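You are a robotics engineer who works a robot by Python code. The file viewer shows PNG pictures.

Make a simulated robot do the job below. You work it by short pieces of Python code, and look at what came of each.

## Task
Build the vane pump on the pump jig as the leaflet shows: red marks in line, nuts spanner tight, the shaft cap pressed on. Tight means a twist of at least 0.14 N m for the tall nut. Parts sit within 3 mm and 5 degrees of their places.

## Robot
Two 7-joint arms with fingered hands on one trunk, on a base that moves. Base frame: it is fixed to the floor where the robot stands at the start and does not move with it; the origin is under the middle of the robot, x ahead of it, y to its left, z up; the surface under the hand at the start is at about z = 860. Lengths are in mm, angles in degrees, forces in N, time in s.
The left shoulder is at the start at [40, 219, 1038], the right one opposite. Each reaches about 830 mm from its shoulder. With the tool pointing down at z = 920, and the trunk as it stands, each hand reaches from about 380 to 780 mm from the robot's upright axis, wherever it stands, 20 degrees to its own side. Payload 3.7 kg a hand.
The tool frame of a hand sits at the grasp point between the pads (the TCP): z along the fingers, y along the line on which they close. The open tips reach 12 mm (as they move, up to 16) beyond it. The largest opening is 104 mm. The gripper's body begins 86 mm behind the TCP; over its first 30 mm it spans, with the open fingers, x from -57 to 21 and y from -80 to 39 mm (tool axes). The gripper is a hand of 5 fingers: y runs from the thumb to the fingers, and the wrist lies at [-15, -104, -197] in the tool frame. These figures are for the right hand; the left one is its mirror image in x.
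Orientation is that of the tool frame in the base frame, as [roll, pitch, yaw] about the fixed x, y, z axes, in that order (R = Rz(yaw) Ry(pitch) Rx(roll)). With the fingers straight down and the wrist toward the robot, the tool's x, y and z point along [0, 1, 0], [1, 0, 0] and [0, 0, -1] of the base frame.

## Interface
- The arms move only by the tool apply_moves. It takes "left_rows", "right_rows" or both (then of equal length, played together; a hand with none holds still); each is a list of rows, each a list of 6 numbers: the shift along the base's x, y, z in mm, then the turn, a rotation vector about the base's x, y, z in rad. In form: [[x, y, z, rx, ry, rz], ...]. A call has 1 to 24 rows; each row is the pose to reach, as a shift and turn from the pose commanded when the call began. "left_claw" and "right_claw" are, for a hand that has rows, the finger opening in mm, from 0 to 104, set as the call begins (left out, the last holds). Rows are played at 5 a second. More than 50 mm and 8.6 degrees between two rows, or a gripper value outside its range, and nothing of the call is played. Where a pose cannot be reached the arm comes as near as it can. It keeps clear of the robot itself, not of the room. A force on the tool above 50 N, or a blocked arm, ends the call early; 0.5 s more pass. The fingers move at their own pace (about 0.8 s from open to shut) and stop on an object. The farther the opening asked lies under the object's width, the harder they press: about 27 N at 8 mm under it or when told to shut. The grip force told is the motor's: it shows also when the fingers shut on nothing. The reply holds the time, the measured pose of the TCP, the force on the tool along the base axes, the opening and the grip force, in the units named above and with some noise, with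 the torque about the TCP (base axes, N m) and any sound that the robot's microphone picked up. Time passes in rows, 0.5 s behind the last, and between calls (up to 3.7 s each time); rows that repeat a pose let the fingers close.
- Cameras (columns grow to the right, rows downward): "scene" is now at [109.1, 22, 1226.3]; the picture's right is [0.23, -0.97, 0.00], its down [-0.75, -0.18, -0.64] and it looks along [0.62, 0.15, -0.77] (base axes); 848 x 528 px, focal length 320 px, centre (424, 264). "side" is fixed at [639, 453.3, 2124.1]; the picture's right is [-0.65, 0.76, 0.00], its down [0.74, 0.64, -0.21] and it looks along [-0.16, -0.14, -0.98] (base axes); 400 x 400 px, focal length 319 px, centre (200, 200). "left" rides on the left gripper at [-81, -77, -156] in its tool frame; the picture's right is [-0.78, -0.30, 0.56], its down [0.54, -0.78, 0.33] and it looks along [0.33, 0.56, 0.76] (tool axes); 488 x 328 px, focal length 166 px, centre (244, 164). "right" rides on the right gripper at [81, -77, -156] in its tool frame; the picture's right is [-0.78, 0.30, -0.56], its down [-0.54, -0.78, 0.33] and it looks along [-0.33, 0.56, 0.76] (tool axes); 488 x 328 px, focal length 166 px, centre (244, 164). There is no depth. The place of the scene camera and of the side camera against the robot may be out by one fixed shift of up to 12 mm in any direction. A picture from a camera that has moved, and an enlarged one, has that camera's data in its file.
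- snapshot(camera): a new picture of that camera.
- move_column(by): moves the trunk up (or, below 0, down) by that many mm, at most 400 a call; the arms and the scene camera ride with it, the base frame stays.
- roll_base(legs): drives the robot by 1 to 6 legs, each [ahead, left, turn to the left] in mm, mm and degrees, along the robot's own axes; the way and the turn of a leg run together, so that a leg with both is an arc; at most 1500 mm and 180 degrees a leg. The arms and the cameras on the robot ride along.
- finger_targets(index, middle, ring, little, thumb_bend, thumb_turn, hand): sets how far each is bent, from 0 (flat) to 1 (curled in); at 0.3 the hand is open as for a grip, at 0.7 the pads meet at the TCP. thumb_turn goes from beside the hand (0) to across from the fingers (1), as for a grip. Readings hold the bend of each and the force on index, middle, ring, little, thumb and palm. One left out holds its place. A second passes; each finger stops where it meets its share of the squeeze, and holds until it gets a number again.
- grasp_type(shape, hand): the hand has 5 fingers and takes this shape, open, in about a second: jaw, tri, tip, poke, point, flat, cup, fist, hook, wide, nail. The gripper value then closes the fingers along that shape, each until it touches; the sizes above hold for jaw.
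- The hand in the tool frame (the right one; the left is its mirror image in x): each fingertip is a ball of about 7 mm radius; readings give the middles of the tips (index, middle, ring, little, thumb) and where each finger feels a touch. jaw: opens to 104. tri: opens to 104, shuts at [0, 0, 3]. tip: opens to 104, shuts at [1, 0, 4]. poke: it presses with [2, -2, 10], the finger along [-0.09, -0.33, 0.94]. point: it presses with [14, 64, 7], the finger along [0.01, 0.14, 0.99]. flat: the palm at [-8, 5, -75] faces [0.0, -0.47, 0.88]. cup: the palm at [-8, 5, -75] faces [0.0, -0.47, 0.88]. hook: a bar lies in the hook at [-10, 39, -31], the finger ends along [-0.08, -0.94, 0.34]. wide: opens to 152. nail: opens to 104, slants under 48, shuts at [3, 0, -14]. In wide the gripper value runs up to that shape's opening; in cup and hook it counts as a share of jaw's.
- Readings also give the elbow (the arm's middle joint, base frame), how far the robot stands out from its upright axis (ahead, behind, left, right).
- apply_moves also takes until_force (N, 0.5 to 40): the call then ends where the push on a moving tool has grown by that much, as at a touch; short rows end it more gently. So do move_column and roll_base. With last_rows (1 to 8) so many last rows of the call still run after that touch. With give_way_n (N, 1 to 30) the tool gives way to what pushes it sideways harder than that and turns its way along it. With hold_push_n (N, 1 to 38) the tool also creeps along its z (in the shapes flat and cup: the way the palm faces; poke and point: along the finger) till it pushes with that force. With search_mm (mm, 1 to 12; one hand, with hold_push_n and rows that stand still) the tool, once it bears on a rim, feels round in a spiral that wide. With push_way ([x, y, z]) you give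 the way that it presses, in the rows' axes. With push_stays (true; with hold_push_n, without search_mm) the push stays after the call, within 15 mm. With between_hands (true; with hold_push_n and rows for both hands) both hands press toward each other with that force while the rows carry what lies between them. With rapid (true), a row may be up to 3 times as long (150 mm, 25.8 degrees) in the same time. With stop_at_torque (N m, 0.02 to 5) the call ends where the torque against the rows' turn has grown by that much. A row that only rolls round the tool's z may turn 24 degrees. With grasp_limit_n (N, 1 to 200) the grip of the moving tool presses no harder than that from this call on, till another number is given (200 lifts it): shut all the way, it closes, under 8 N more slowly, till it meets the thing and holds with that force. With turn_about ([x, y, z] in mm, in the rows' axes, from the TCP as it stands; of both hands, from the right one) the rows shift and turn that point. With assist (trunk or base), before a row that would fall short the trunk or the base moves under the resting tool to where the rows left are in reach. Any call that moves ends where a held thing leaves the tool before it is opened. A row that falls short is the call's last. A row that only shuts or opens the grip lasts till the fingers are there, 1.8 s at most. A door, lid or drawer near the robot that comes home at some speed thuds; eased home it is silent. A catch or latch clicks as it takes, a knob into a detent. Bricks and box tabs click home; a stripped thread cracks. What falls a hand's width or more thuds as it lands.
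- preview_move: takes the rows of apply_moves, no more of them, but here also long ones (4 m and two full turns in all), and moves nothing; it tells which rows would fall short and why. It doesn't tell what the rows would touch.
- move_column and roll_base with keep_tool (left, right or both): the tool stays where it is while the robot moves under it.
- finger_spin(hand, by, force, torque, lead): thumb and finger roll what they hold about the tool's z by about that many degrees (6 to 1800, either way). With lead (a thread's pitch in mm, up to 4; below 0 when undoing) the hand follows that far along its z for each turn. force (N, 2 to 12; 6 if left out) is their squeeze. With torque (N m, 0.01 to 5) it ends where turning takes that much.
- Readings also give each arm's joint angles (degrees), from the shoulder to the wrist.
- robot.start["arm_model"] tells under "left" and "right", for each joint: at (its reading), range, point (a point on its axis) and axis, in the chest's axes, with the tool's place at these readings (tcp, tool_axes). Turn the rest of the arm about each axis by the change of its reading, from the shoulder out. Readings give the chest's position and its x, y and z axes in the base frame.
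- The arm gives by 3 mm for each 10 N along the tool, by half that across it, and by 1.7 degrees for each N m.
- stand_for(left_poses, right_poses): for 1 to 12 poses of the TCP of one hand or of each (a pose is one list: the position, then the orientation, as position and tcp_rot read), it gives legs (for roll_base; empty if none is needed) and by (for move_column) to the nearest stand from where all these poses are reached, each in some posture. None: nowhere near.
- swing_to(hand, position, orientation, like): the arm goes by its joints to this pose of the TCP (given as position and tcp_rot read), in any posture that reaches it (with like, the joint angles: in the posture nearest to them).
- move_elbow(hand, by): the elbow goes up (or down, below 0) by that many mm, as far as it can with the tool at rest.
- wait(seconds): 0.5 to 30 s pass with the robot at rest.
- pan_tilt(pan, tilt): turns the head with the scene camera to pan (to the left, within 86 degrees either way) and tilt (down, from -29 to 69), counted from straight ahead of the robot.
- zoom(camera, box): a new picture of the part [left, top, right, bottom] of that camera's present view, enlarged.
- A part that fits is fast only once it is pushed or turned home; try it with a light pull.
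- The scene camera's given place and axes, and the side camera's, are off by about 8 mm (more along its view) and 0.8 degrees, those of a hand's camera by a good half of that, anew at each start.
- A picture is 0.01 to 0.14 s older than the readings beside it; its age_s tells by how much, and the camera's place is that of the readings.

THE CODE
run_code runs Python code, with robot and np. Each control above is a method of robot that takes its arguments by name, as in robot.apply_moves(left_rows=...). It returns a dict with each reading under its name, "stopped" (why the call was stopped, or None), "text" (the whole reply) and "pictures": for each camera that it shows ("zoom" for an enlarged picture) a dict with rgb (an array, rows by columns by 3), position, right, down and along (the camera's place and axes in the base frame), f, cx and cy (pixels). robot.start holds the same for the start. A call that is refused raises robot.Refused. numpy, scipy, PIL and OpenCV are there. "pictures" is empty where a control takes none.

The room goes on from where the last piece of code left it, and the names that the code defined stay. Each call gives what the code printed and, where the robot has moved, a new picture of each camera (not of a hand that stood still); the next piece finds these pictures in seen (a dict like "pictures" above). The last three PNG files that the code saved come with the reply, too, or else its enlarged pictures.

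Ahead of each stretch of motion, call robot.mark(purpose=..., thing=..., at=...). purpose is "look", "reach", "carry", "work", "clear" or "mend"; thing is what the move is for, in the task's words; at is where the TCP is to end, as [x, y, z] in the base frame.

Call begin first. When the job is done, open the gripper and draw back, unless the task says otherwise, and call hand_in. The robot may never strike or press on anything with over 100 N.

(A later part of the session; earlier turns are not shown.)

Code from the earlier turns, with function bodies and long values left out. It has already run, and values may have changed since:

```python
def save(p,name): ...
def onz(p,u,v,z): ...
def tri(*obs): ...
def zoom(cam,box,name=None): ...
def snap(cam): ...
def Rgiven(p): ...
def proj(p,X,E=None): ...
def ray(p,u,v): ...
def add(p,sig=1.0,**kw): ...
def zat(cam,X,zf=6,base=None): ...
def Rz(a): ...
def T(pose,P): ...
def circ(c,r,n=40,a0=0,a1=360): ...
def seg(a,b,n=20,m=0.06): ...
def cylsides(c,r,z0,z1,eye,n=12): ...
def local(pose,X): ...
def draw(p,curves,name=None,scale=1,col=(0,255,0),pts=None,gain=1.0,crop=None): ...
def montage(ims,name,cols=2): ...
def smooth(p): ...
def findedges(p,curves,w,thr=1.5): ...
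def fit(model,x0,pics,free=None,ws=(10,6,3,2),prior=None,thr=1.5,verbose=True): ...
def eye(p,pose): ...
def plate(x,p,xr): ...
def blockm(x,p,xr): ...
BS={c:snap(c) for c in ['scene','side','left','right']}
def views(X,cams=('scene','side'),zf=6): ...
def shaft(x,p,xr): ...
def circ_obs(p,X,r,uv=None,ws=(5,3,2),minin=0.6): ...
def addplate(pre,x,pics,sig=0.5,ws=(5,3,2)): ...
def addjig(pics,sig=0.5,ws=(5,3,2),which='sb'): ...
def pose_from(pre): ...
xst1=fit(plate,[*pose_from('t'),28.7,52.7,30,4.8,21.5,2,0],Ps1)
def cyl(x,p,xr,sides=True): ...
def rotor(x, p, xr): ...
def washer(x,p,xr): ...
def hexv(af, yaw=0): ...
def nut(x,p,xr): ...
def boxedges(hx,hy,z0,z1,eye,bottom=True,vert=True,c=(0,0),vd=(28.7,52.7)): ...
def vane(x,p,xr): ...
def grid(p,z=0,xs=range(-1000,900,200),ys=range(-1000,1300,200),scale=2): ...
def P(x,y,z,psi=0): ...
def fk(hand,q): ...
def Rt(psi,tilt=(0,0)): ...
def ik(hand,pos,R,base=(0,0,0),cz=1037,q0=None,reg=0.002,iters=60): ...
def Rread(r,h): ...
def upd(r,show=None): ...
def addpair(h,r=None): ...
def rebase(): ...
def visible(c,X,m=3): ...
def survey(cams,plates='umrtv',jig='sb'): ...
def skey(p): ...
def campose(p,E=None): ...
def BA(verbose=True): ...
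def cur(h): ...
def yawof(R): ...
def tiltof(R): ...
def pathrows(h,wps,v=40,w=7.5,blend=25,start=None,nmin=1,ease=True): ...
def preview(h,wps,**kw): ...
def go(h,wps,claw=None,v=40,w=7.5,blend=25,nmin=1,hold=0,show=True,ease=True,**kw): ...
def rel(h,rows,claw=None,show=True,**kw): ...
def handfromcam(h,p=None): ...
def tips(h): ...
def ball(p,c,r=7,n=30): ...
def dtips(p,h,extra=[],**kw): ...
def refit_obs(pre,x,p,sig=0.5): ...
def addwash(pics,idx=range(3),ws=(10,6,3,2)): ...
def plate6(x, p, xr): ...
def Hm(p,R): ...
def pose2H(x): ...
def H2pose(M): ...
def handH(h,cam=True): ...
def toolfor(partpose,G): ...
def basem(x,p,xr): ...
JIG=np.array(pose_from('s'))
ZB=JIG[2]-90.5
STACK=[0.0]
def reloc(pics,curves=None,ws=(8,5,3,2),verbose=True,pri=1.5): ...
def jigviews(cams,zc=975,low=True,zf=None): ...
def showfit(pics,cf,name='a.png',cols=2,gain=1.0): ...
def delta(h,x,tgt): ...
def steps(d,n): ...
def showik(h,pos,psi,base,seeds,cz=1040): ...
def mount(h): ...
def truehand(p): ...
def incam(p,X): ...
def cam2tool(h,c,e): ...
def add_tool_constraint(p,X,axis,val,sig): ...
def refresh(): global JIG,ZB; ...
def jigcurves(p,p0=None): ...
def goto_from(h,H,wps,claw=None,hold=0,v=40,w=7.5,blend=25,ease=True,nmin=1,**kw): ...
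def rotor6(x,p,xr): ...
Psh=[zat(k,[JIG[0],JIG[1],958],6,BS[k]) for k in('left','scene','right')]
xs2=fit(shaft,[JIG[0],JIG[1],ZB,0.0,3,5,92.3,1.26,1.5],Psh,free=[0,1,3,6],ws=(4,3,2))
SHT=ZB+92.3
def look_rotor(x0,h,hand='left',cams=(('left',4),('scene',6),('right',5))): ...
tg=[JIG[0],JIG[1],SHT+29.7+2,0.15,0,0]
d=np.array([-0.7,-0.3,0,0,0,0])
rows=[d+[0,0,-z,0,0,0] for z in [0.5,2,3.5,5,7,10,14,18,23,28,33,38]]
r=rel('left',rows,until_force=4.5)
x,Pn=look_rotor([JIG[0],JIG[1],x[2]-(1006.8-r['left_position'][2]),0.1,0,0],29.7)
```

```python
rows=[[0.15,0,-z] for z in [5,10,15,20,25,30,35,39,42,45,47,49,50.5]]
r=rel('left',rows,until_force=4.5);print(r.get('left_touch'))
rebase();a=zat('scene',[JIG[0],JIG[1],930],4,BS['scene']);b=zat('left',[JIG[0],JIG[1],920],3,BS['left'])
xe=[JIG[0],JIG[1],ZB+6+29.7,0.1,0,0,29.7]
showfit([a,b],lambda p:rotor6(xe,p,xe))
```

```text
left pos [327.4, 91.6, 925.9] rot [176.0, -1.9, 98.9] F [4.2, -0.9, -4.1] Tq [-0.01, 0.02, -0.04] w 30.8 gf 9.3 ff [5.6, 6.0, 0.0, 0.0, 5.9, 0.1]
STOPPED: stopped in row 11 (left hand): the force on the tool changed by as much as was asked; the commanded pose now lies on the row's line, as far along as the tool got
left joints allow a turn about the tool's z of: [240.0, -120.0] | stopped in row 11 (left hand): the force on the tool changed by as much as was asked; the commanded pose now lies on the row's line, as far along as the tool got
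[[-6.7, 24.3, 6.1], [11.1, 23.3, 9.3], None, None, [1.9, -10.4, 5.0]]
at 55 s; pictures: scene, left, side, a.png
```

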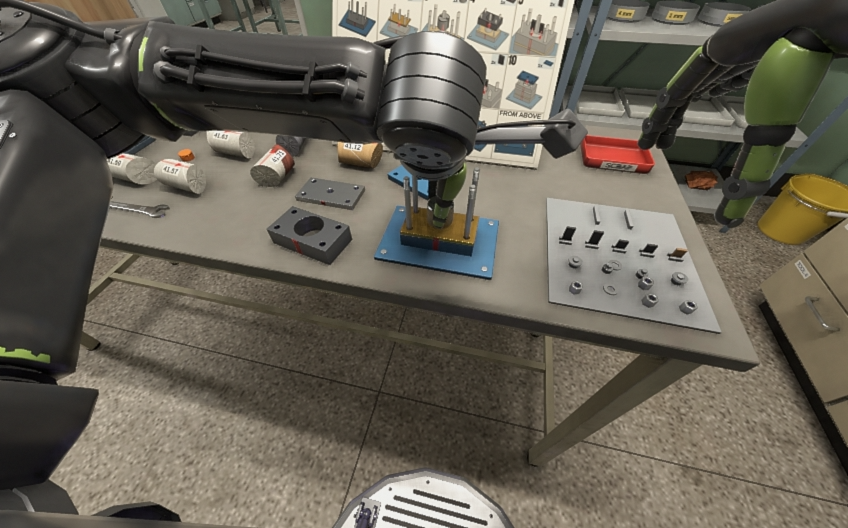

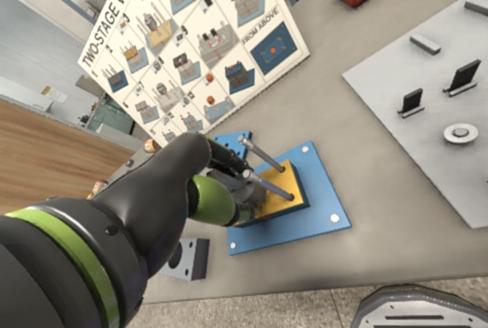

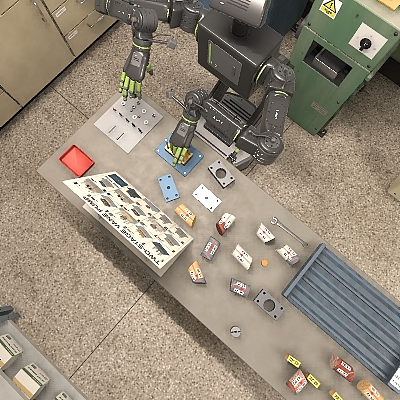

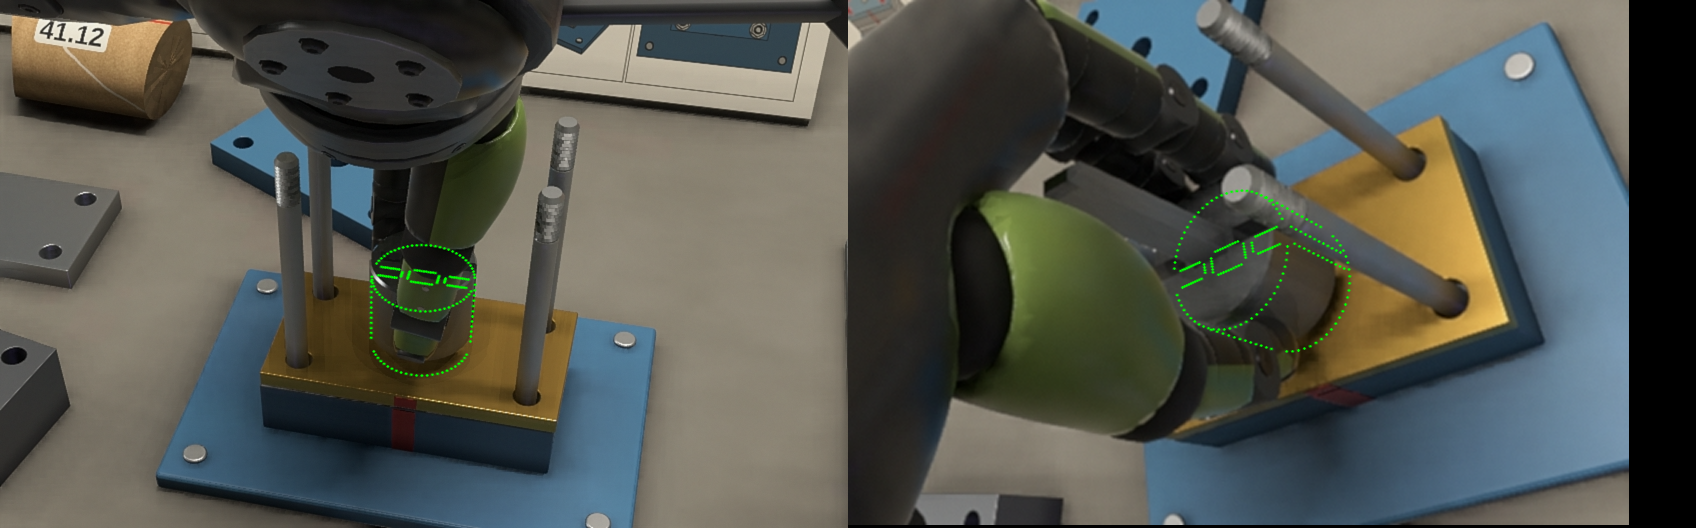

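```python
xst1[:4]=pose_from('t');print(xst1[:4])
robot.mark(purpose='clear',thing='tall rotor',at=[325,92,1010])
r=rel('left',[[0,0,0],[0,0,0],[0,0,3],[0,0,20],[0,0,50],[0,0,80]],claw=100)
robot.mark(purpose='reach',thing='thick stator',at=[float(xst1[0]),float(xst1[1]),882])
R=Rt(xst1[3]);p=np.r_[xst1[:2],935]-R@[3,0,0]
wps=[((320,150,1015),Rt(3)),(p+[0,-10,55],R),(p,R)]
preview('left',wps,v=34)
r=go('left',wps,v=34,claw=84);addpair('left');print(r['left_fingertips'],r['left_shape'],r['left_joint angles'])
rebase();a=zat('scene',[JIG[0],JIG[1],925],6,BS['scene']);b=zat('right',[JIG[0],JIG[1],915],5,BS['right']);reloc([a,b])
x=fit(rotor6,xe,[a,b],free=range(6),ws=(6,4,3,2));print(x[:4]-xe[:4])
showfit([a,b],lambda p:rotor6(x,p,x))
```

```text
[289.15 283.38 888.31 -11.97]
left pos [323.6, 90.8, 1007.2] rot [176.0, -1.9, 98.9] F [-0.3, -1.5, -0.1] Tq [-0.02, 0.02, -0.01] w 97.0 gf 0.1 ff [0.0, 0.0, 0.0, 0.0, 0.0, 0.0]
left joints allow a turn about the tool's z of: [210.0, -120.0]
9 rows
every row is in reach
left fingertips at the last pose, as now bent (base frame): [[344.0, 264.0, 932.0], [348.0, 281.0, 931.0], [352.0, 296.0, 935.0], [354.0, 312.0, 954.0], [233.0, 294.0, 933.0]]
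left pos [288.2, 280.8, 934.8] rot [180.0, 0.1, 78.2] F [0.0, -0.4, 0.0] Tq [-0.02, 0.01, -0.01] w 84.2 gf 0.1 ff [0.1, 0.1, 0.0, 0.0, 0.0, 0.0]
left joints allow a turn about the tool's z of: [200.0, -150.0]
[[-5.6, 48.7, 4.4], [11.9, 49.0, 4.2], [25.9, 49.1, 0.3], [42.8, 51.4, -16.4], [-0.4, -50.2, 3.1]] jaw [103.8, 74.0, -82.3, 127.0, 81.2, -76.6, 42.7]
reloc scene [-0.01  0.02  0.51 -0.02 -0.   -0.01] n 211 med 0.16 inl 0.98
reloc right [-2.49 -1.78  0.18  0.    0.    0.02] n 197 med 0.1 inl 0.99
fit [333.55  94.19 924.28   0.53   0.36   0.54  29.7 ] n 255 med 0.18 inl 0.94
[-0.01 -0.22  0.    0.43]
at 62 s; pictures: scene, left, side, a.png
```

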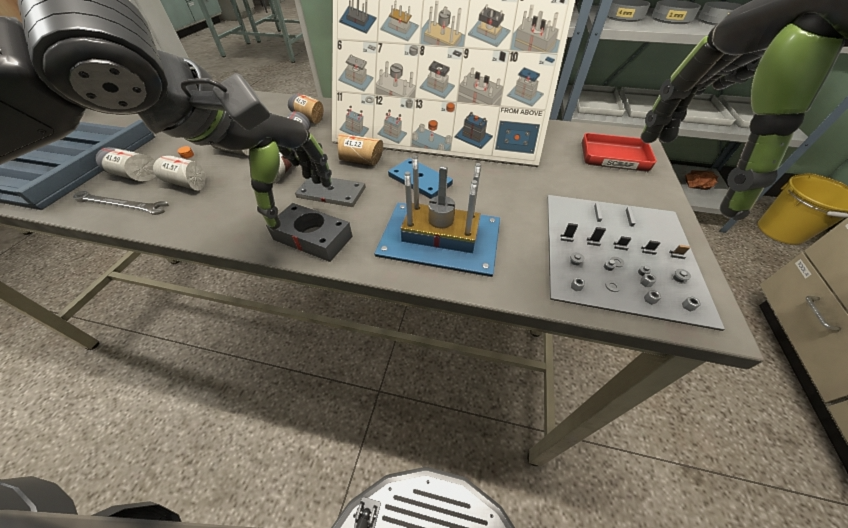

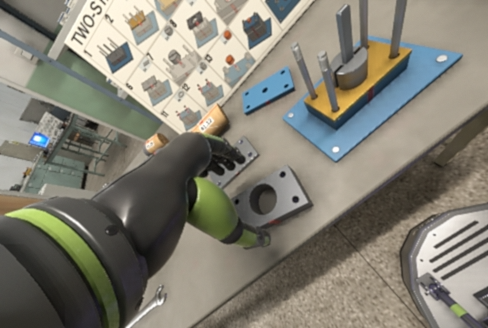

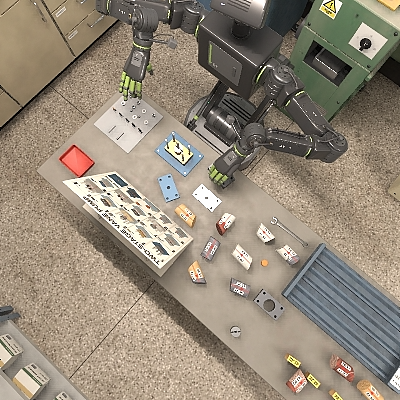

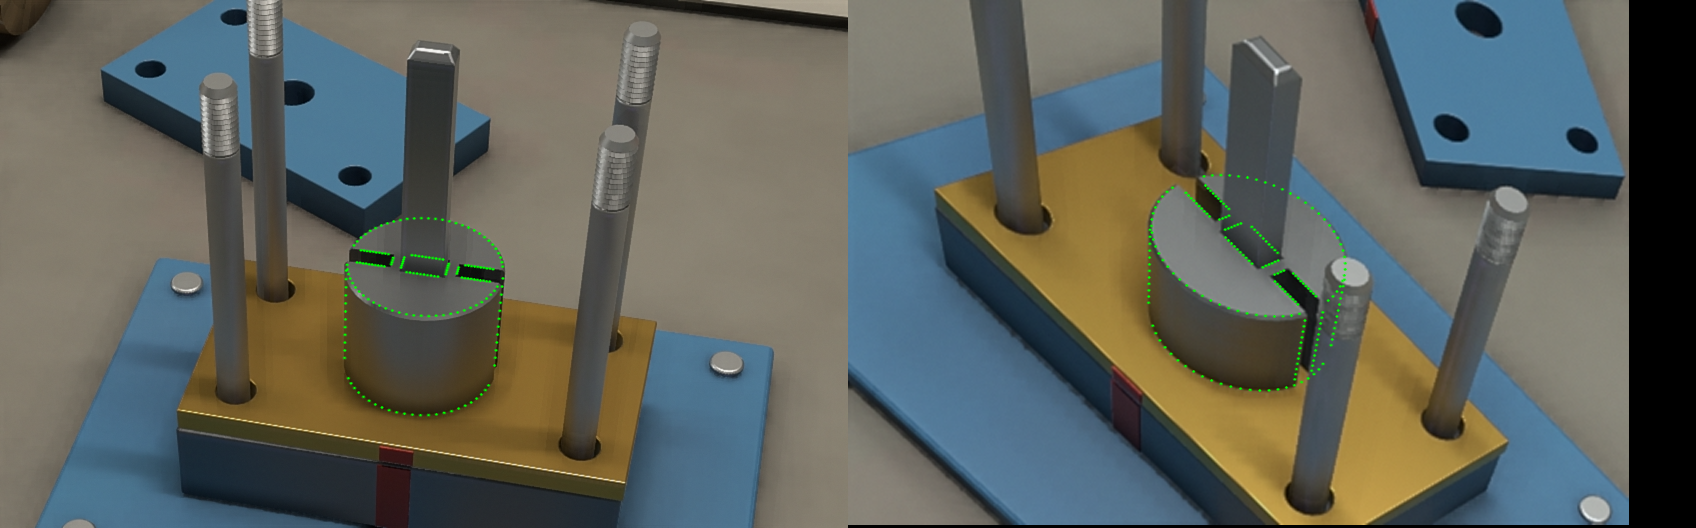

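```python
def measure_plate(h,pre,x,zf=3.2):
    rebase();x=x.copy();x[:4]=pose_from(pre)
    a=zat(h,x[:3],zf,BS[h]);b=zat('scene',x[:3],6,BS['scene'])
    jp=[zat(c,[JIG[0],JIG[1],920],3 if c!='scene' else 4,BS[c]) for c in(h,'scene') if visible(c,[JIG[0],JIG[1],920])]
    if jp: reloc(jp)
    x=fit(plate,x,[a,b],free=[0,1,2,3],ws=(10,6,3,2));return x,a,b,jp
x,a,b,jp=measure_plate('left','t',xst1);print(x[:4]-xst1[:4])
addplate('t',x,[a]);addjig(jp[:1])
H=truehand(a);print(H[:3,3],yawof(H[:3,:3]))
xst1=x;R=Rt(x[3]);p=np.r_[x[:2],x[2]-7]-R@[3,0,0]
r=goto_from('left',H,[(p+[0,0,25],R),(p,R)],v=20,claw=76)
rebase();a=zat('left',x[:3],3,BS['left']);b=zat('scene',x[:3],6,BS['scene'])
montage([dtips(a,'left',plate(x,a,x),scale=1.6),dtips(b,'left',plate(x,b,x))],'a.png')
```

```text
reloc left [-0.27 -0.51  0.39 -0.04 -0.01 -0.01] n 195 med 0.12 inl 0.99
reloc scene [-0.    0.11  0.37 -0.01 -0.01 -0.  ] n 308 med 0.13 inl 0.99
fit [289.11 283.21 888.43 -12.01  28.82  52.85  29.66   4.72  21.94   2.97  -0.06] n 377 med 0.18 inl 0.98
[-0.04 -0.17  0.11 -0.04]
t left ['NR', 'FL', 'FR']
left ['sNL', 'sFL']
[288.02 280.55 935.91] -11.734119079565488
left pos [290.5, 281.1, 879.4] rot [179.7, -0.1, 77.6] F [0.8, 0.4, 0.6] Tq [0.02, 0.05, -0.01] w 78.6 gf 0.0 ff [0.1, 0.1, 0.0, 0.0, 0.1, 0.1]
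left joints allow a turn about the tool's z of: [210.0, -140.0]
at 63 s; pictures: scene, left, side, a.png
```

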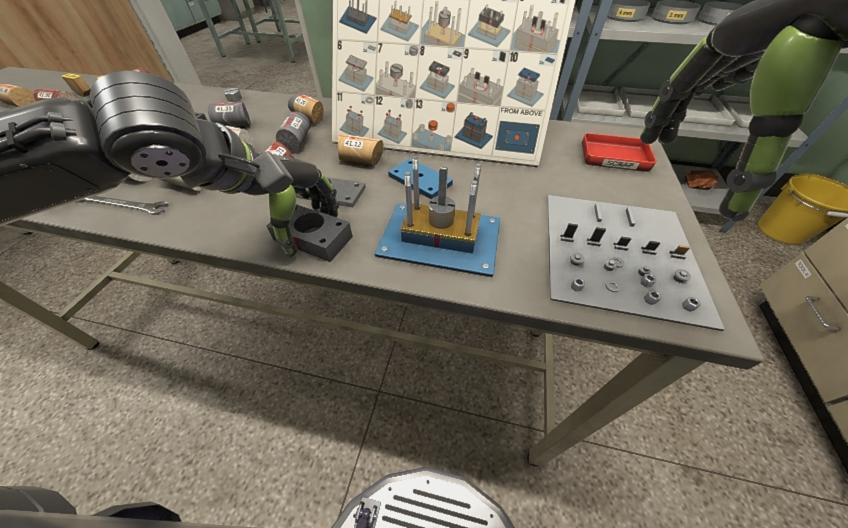

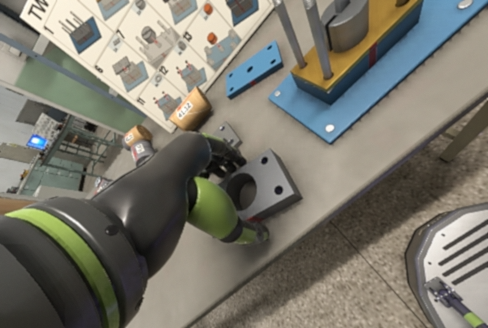

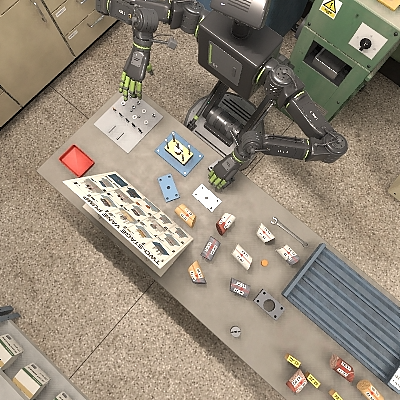

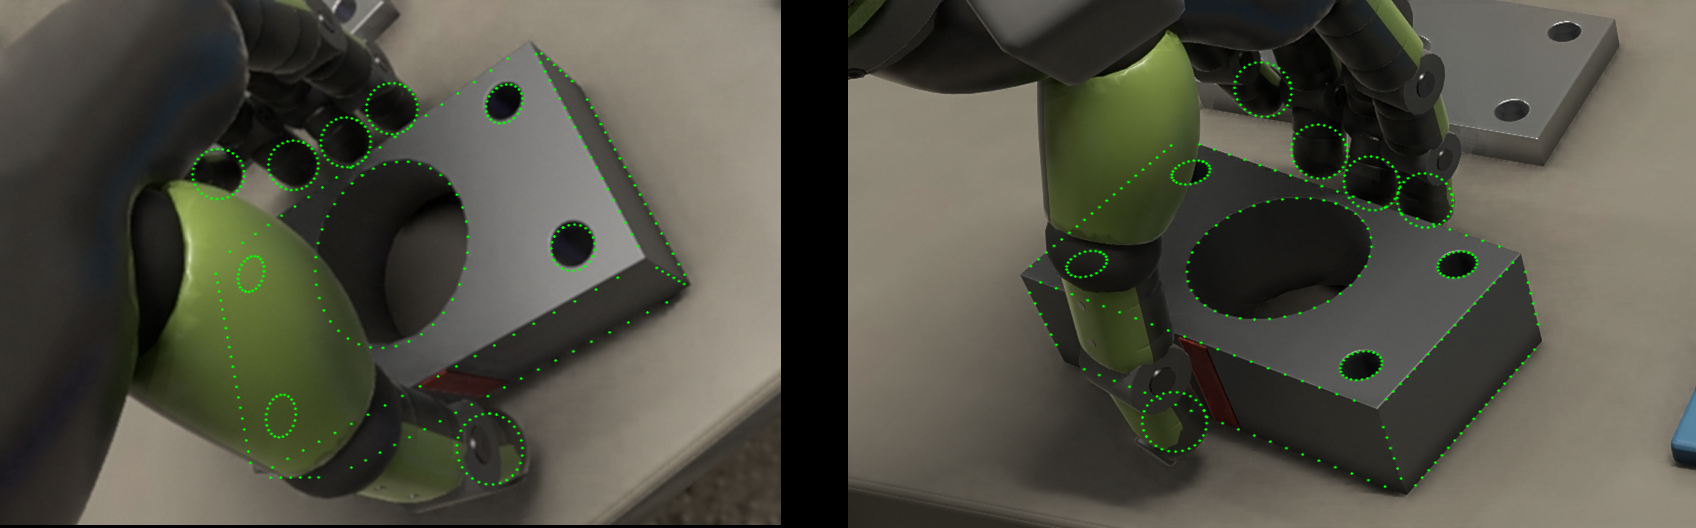

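```python
r=rel('left',[[0,0,0]],claw=44);print(r['left_fingertips'],r.get('left_touch'),r['clock'])
r=upd(robot.finger_targets(little=0.1,hand='left'),['left']);print(r['left_fingertips'],r.get('left_touch'),r['left_shape'],r['left_bend'])
```

```text
left pos [290.7, 280.8, 879.7] rot [179.7, -0.1, 77.5] F [1.2, -0.1, -0.7] Tq [-0.01, -0.05, -0.12] w 47.9 gf 23.6 ff [14.2, 8.5, 3.1, 0.9, 25.8, 0.1]
left joints allow a turn about the tool's z of: [210.0, -140.0]
[[-6.3, 32.2, 4.2], [12.7, 31.8, 4.7], [27.7, 32.3, 0.4], [43.2, 30.5, -11.3], [-0.2, -35.2, 3.1]] [[-6.8, 27.9, 3.8], [11.5, 27.4, 4.0], [28.1, 27.2, 0.1], [43.3, 26.9, -8.3], [0.1, -30.6, 3.8]] 63.9
left pos [290.9, 281.0, 879.7] rot [179.6, -0.1, 77.6] F [1.8, -0.3, -0.1] Tq [-0.02, -0.03, 0.01] w 51.9 gf 23.2 ff [12.9, 8.3, 2.9, 0.0, 22.1, 0.0]
[[-6.1, 31.5, 4.1], [10.4, 32.7, 4.1], [27.1, 32.1, -0.2], [49.0, 64.4, -24.5], [-0.2, -35.2, 3.1]] [[-6.8, 27.3, 3.9], [10.7, 27.4, 4.3], [27.4, 26.3, -0.4], None, [0.5, -30.2, 2.3]] fingers [0.51, 0.51, 0.51, 0.18, 0.54, 1.0]
at 65 s; pictures: scene, left, side
```

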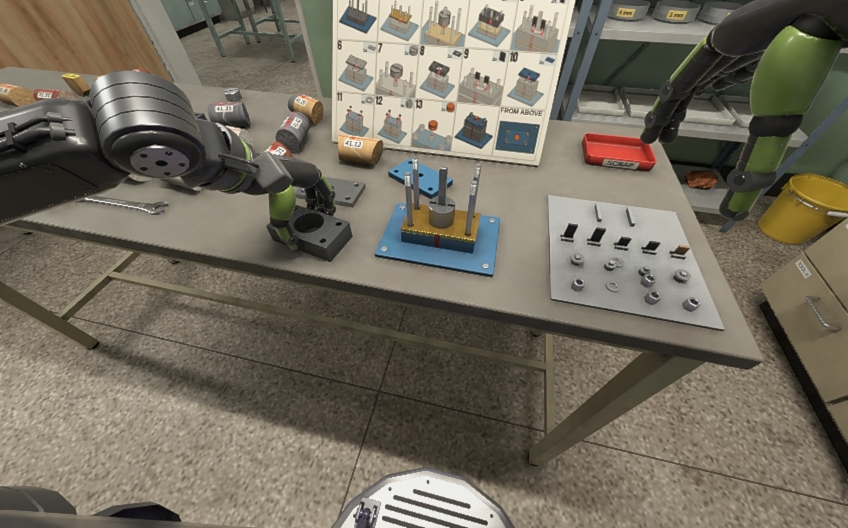

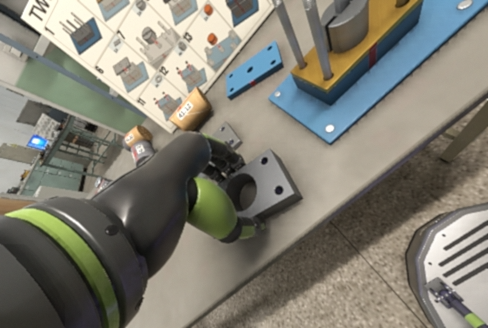

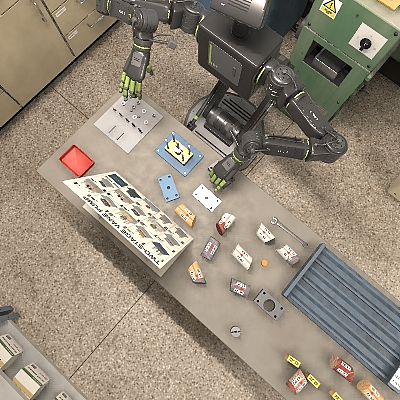

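```python
rebase();a=zat('left',xst1[:3],3,BS['left']);b=zat('scene',xst1[:3],6,BS['scene'])
reloc([zat(c,[JIG[0],JIG[1],920],3 if c!='scene' else 4,BS[c]) for c in('left','scene')])
x=fit(plate6,[*xst1[:4],0,0,29.8,21.9,3],[a,b],free=range(6),ws=(8,5,3,2))
H=truehand(a);GR=np.linalg.inv(H)@pose2H(x[:6]);print('in tool',GR[:3,3])
add_tool_constraint(a,x[:3],1,-1.55+GR[1,2]*0,0.5)
p,R=toolfor([JIG[0],JIG[1],SHT+29.8+10,JIG[3],0,0],GR);R=Rt(yawof(R));o=H[:3,3]
wps=[(o+[0,0,70],None),((p[0]-12,215,p[2]+12),R),((p[0],p[1]+15,p[2]+12),R),(p,R)]
robot.mark(purpose='carry',thing='thick stator',at=[float(p[0]),float(p[1]),917])
r=goto_from('left',H,wps,v=28,hold=1);addpair('left');print(r['left_fingertips'],r.get('left_touch'))
def look_plate(x0,dims,hand):
    cams=['scene',hand,'right' if hand=='left' else 'left']
    near,far=jigviews(cams,x0[2]-12);reloc(near+far)
    x=fit(plate6,[*x0[:6],*dims],near,free=range(6),ws=(14,10,6,3,2))
    showfit(near,lambda p:jigcurves(p)+plate6(x,p,x))
    b=T(x[:6],[[0,0,-dims[0]]])[0];print('bottom offset',b[:2]-JIG[:2],'over shaft top',round(b[2]-SHT,2),'over stack',round(b[2]-ZB-STACK[0],2),'yaw',round(x[3]-JIG[3],2),'tilt',x[4:6])
    return x
x=look_plate(H2pose(handH('left')@GR),[29.8,21.9,3],'left')
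```

```text
reloc left [ 0.52  0.57 -0.42  0.    0.02  0.  ] n 133 med 0.09 inl 0.97
reloc scene [-0.   -0.04  0.18 -0.02 -0.   -0.01] n 304 med 0.12 inl 0.98
fit [288.47 282.87 888.84 -11.36   0.12  -0.1   29.8   21.9    3.  ] n 293 med 0.23 inl 0.94
in tool [ 1.21 -2.28 -9.83]
left pos [334.0, 92.9, 1011.0] rot [-179.6, -0.1, 89.3] F [0.5, -0.1, -9.6] Tq [-0.04, -0.07, 0.0] w 51.9 gf 21.2 ff [12.3, 7.1, 2.2, 0.1, 21.4, 0.1]
left joints allow a turn about the tool's z of: [150.0, -120.0]
[[-6.1, 31.5, 4.1], [11.3, 30.8, 3.8], [27.1, 32.1, -0.2], [50.0, 69.3, -27.8], [-1.2, -36.9, 2.7]] [[-6.2, 26.8, 4.3], [11.0, 26.8, 3.8], [27.7, 26.1, 0.6], None, [-0.5, -31.1, 2.9]]
reloc scene [ 0.07 -0.07  0.19 -0.01  0.01 -0.01] n 296 med 0.21 inl 0.96
reloc left [-1.73 -0.71  0.06 -0.22  0.23 -0.01] n 292 med 0.23 inl 0.95
reloc right [ 0.8  -1.43  0.31  0.02  0.14 -0.  ] n 252 med 0.17 inl 0.98
fit [ 332.11   95.87 1018.02    0.77    0.34    0.43   29.8    21.9     3.  ] n 286 med 0.38 inl 0.86
bottom offset [-1.68  1.63] over shaft top 7.35 over stack 93.65 yaw 0.62 tilt [0.34 0.43]
at 69 s; pictures: scene, left, side, a.png
```

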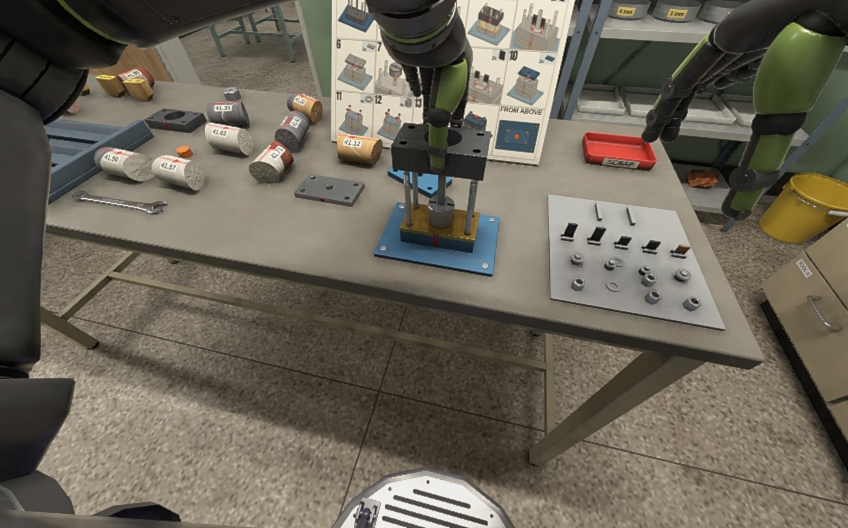

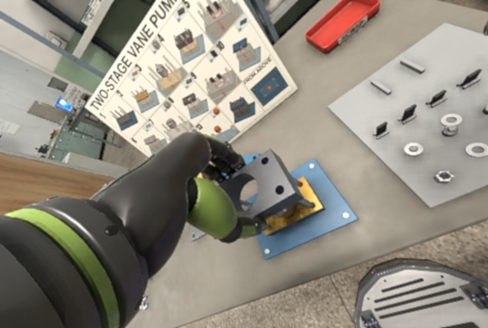

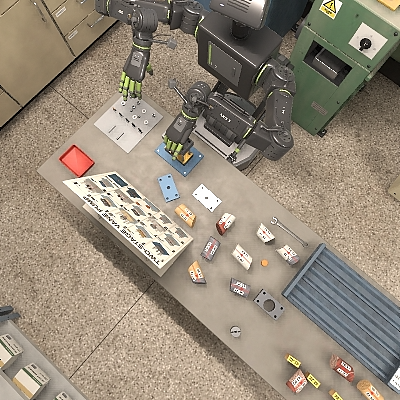

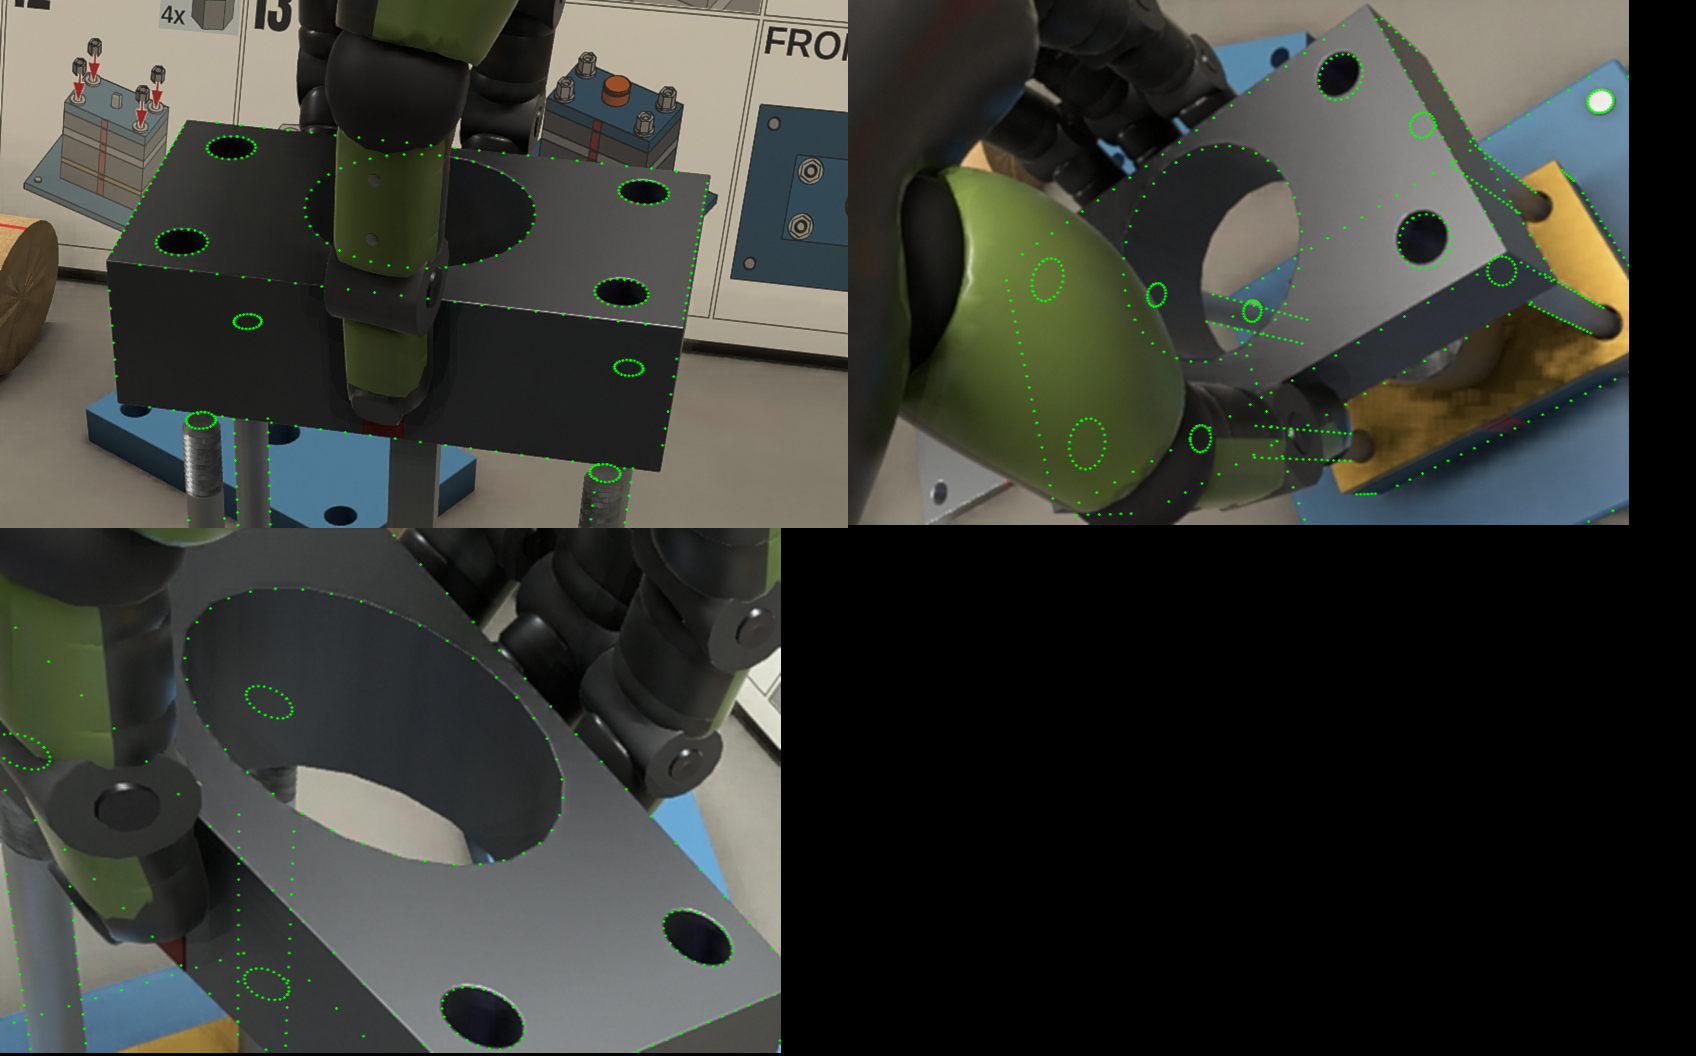

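```python
tg=[JIG[0],JIG[1],JIG[2]+29.8+2.5,JIG[3],0,0]
d=delta('left',x[:6],tg);r=rel('left',[d*.6,d,d])
x=look_plate(tg,[29.8,21.9,3],'left')
```

```text
left pos [337.2, 91.8, 1006.1] rot [-179.7, 0.3, 88.7] F [0.3, -0.2, -8.5] Tq [-0.01, -0.03, 0.03] w 51.9 gf 21.4 ff [12.3, 7.1, 2.2, 0.0, 21.5, 0.0]
left joints allow a turn about the tool's z of: [160.0, -130.0]
reloc scene [ 0.01  0.11  0.65  0.    0.   -0.01] n 239 med 0.2 inl 0.94
reloc left [ 0.1   0.06 -1.26 -0.18  0.01 -0.01] n 270 med 0.24 inl 0.95
reloc right [ 0.69 -0.06  1.02  0.22  0.11  0.1 ] n 260 med 0.19 inl 0.98
fit [ 334.33   92.76 1012.69    0.53    0.02    0.44   29.8    21.9     3.  ] n 273 med 0.44 inl 0.84
bottom offset [ 0.54 -1.64] over shaft top 2.01 over stack 88.31 yaw 0.38 tilt [0.02 0.44]
at 69 s; pictures: scene, left, side, a.png
```

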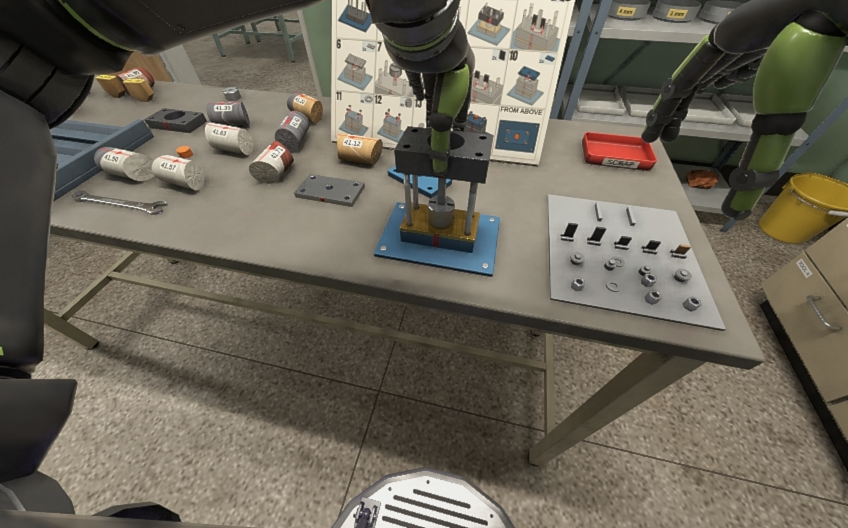

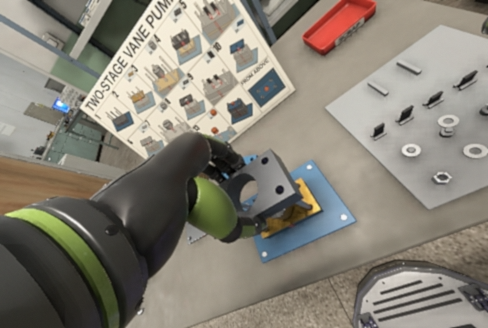

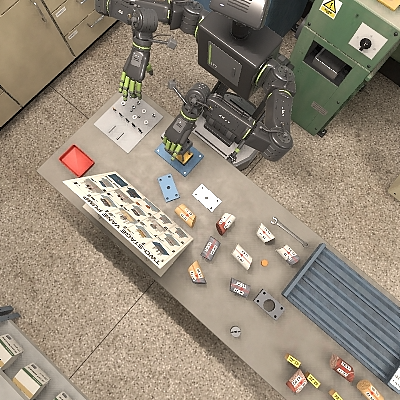

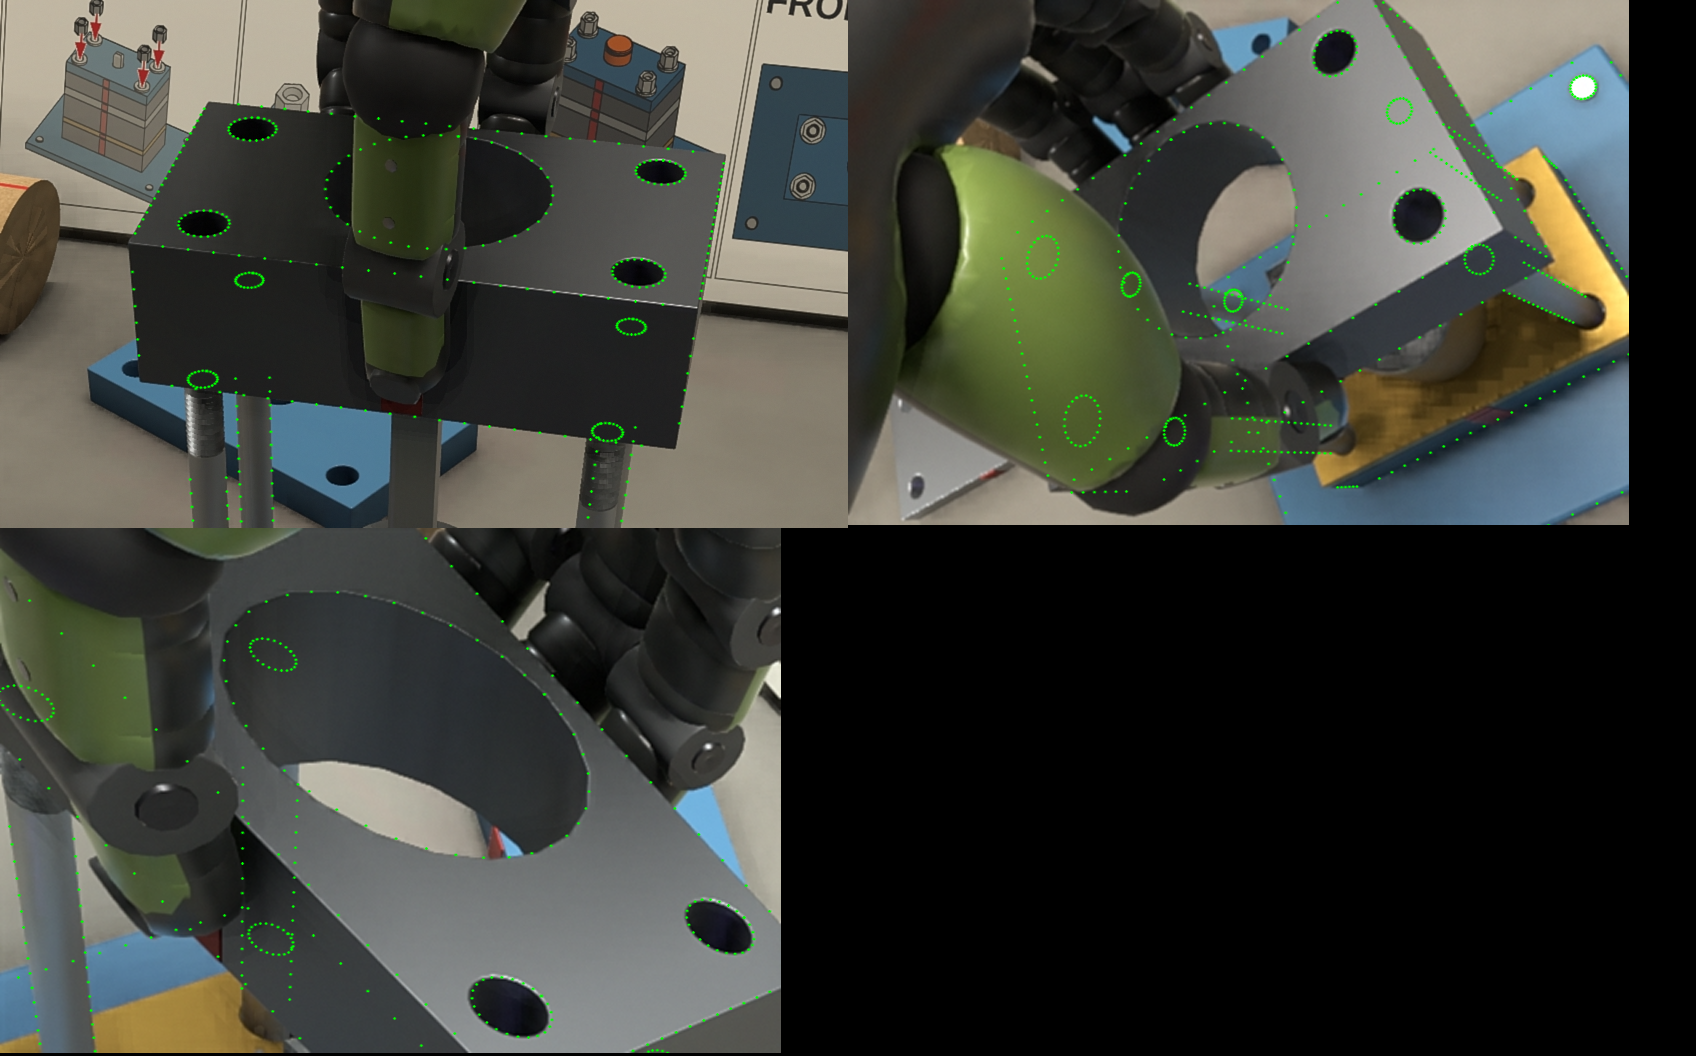

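```python
r=upd(robot.wait(seconds=1.0),['left'])
x=look_plate(x,[29.8,21.9,3],'left')
```

```text
left pos [337.2, 91.8, 1006.1] rot [-179.7, 0.3, 88.7] F [0.7, 0.0, -8.9] Tq [0.02, -0.03, -0.01] w 51.9 gf 21.6 ff [12.3, 7.1, 2.2, 0.0, 21.6, 0.0]
reloc scene [ 0.02  0.02  0.51 -0.01 -0.   -0.03] n 244 med 0.25 inl 0.94
reloc left [ 0.21  0.07 -1.19 -0.17  0.   -0.01] n 271 med 0.22 inl 0.96
reloc right [ 0.71 -0.02  1.27  0.23  0.07  0.09] n 260 med 0.19 inl 0.97
fit [ 334.23   92.7  1012.75    0.6     0.03    0.54   29.8    21.9     3.  ] n 288 med 0.51 inl 0.76
bottom offset [ 0.38 -1.69] over shaft top 2.08 over stack 88.38 yaw 0.45 tilt [0.03 0.54]
at 70 s; pictures: scene, side, a.png
```

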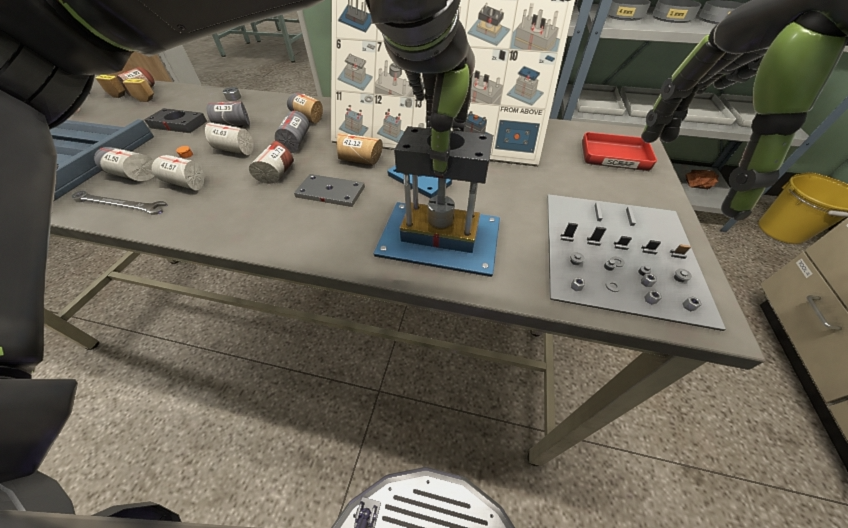

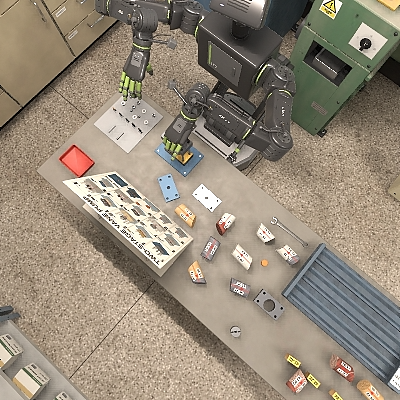

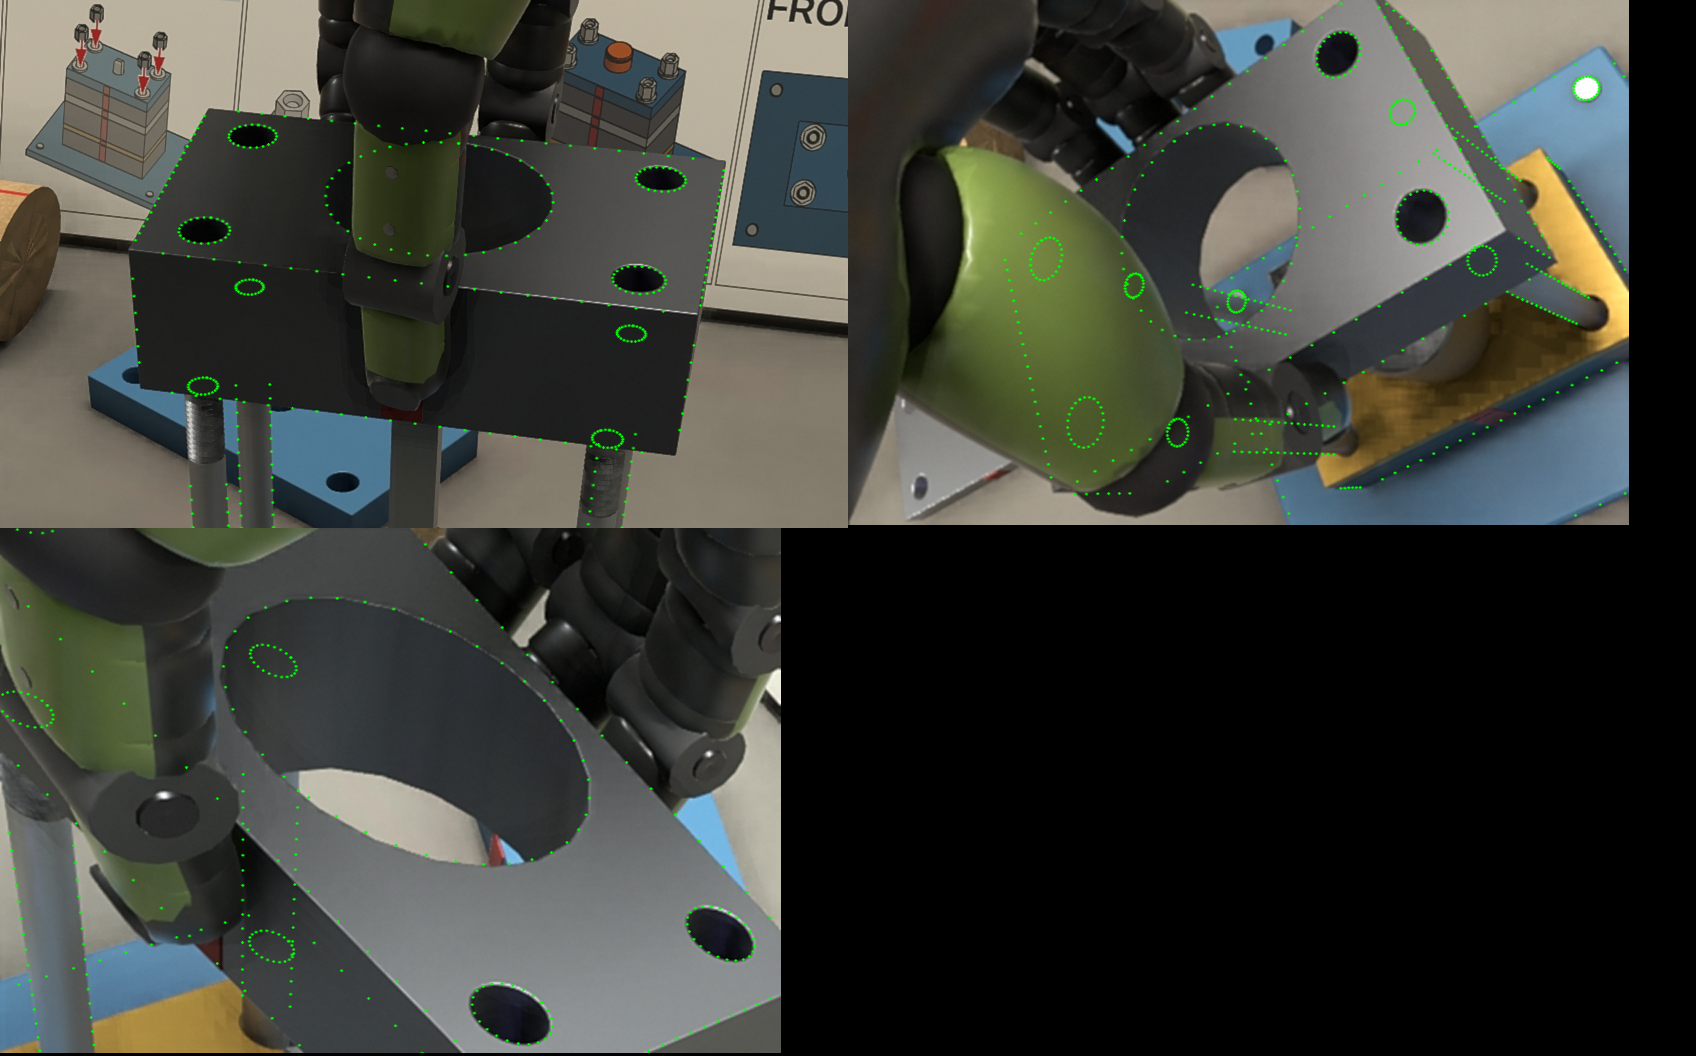

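```python
d=np.array([-0.4,1.3,0,0,0,np.radians(-0.3)])
rows=[d+[0,0,-z,0,0,0] for z in [1,3,5,7,10,14,19,24,29,34,39,44,49]]
r=rel('left',rows,until_force=7)
x=look_plate([JIG[0],JIG[1],x[2]-(1006.1-r['left_position'][2]),0.15,0,0],[29.8,21.9,3],'left')
```

```text
left pos [336.0, 91.4, 957.4] rot [180.0, 0.3, 88.3] F [-0.4, 1.2, -9.0] Tq [-0.02, 0.0, 0.01] w 51.9 gf 21.5 ff [12.2, 7.0, 2.2, 0.0, 21.8, 0.1]
left joints allow a turn about the tool's z of: [200.0, -140.0]
reloc scene [ 0.02  0.06  0.32  0.01  0.   -0.  ] n 316 med 0.13 inl 0.98
reloc left [ 0.87  0.05 -0.11 -0.03 -0.02  0.01] n 254 med 0.16 inl 0.98
reloc right [ 0.9  -1.46  0.64  0.03  0.1   0.  ] n 271 med 0.16 inl 0.96
fit [333.23  93.54 964.51   0.2    0.1    0.26  29.8   21.9    3.  ] n 343 med 0.36 inl 0.9
bottom offset [-0.47 -0.83] over shaft top -46.16 over stack 40.14 yaw 0.05 tilt [0.1  0.26]
at 73 s; pictures: scene, left, side, a.png
```

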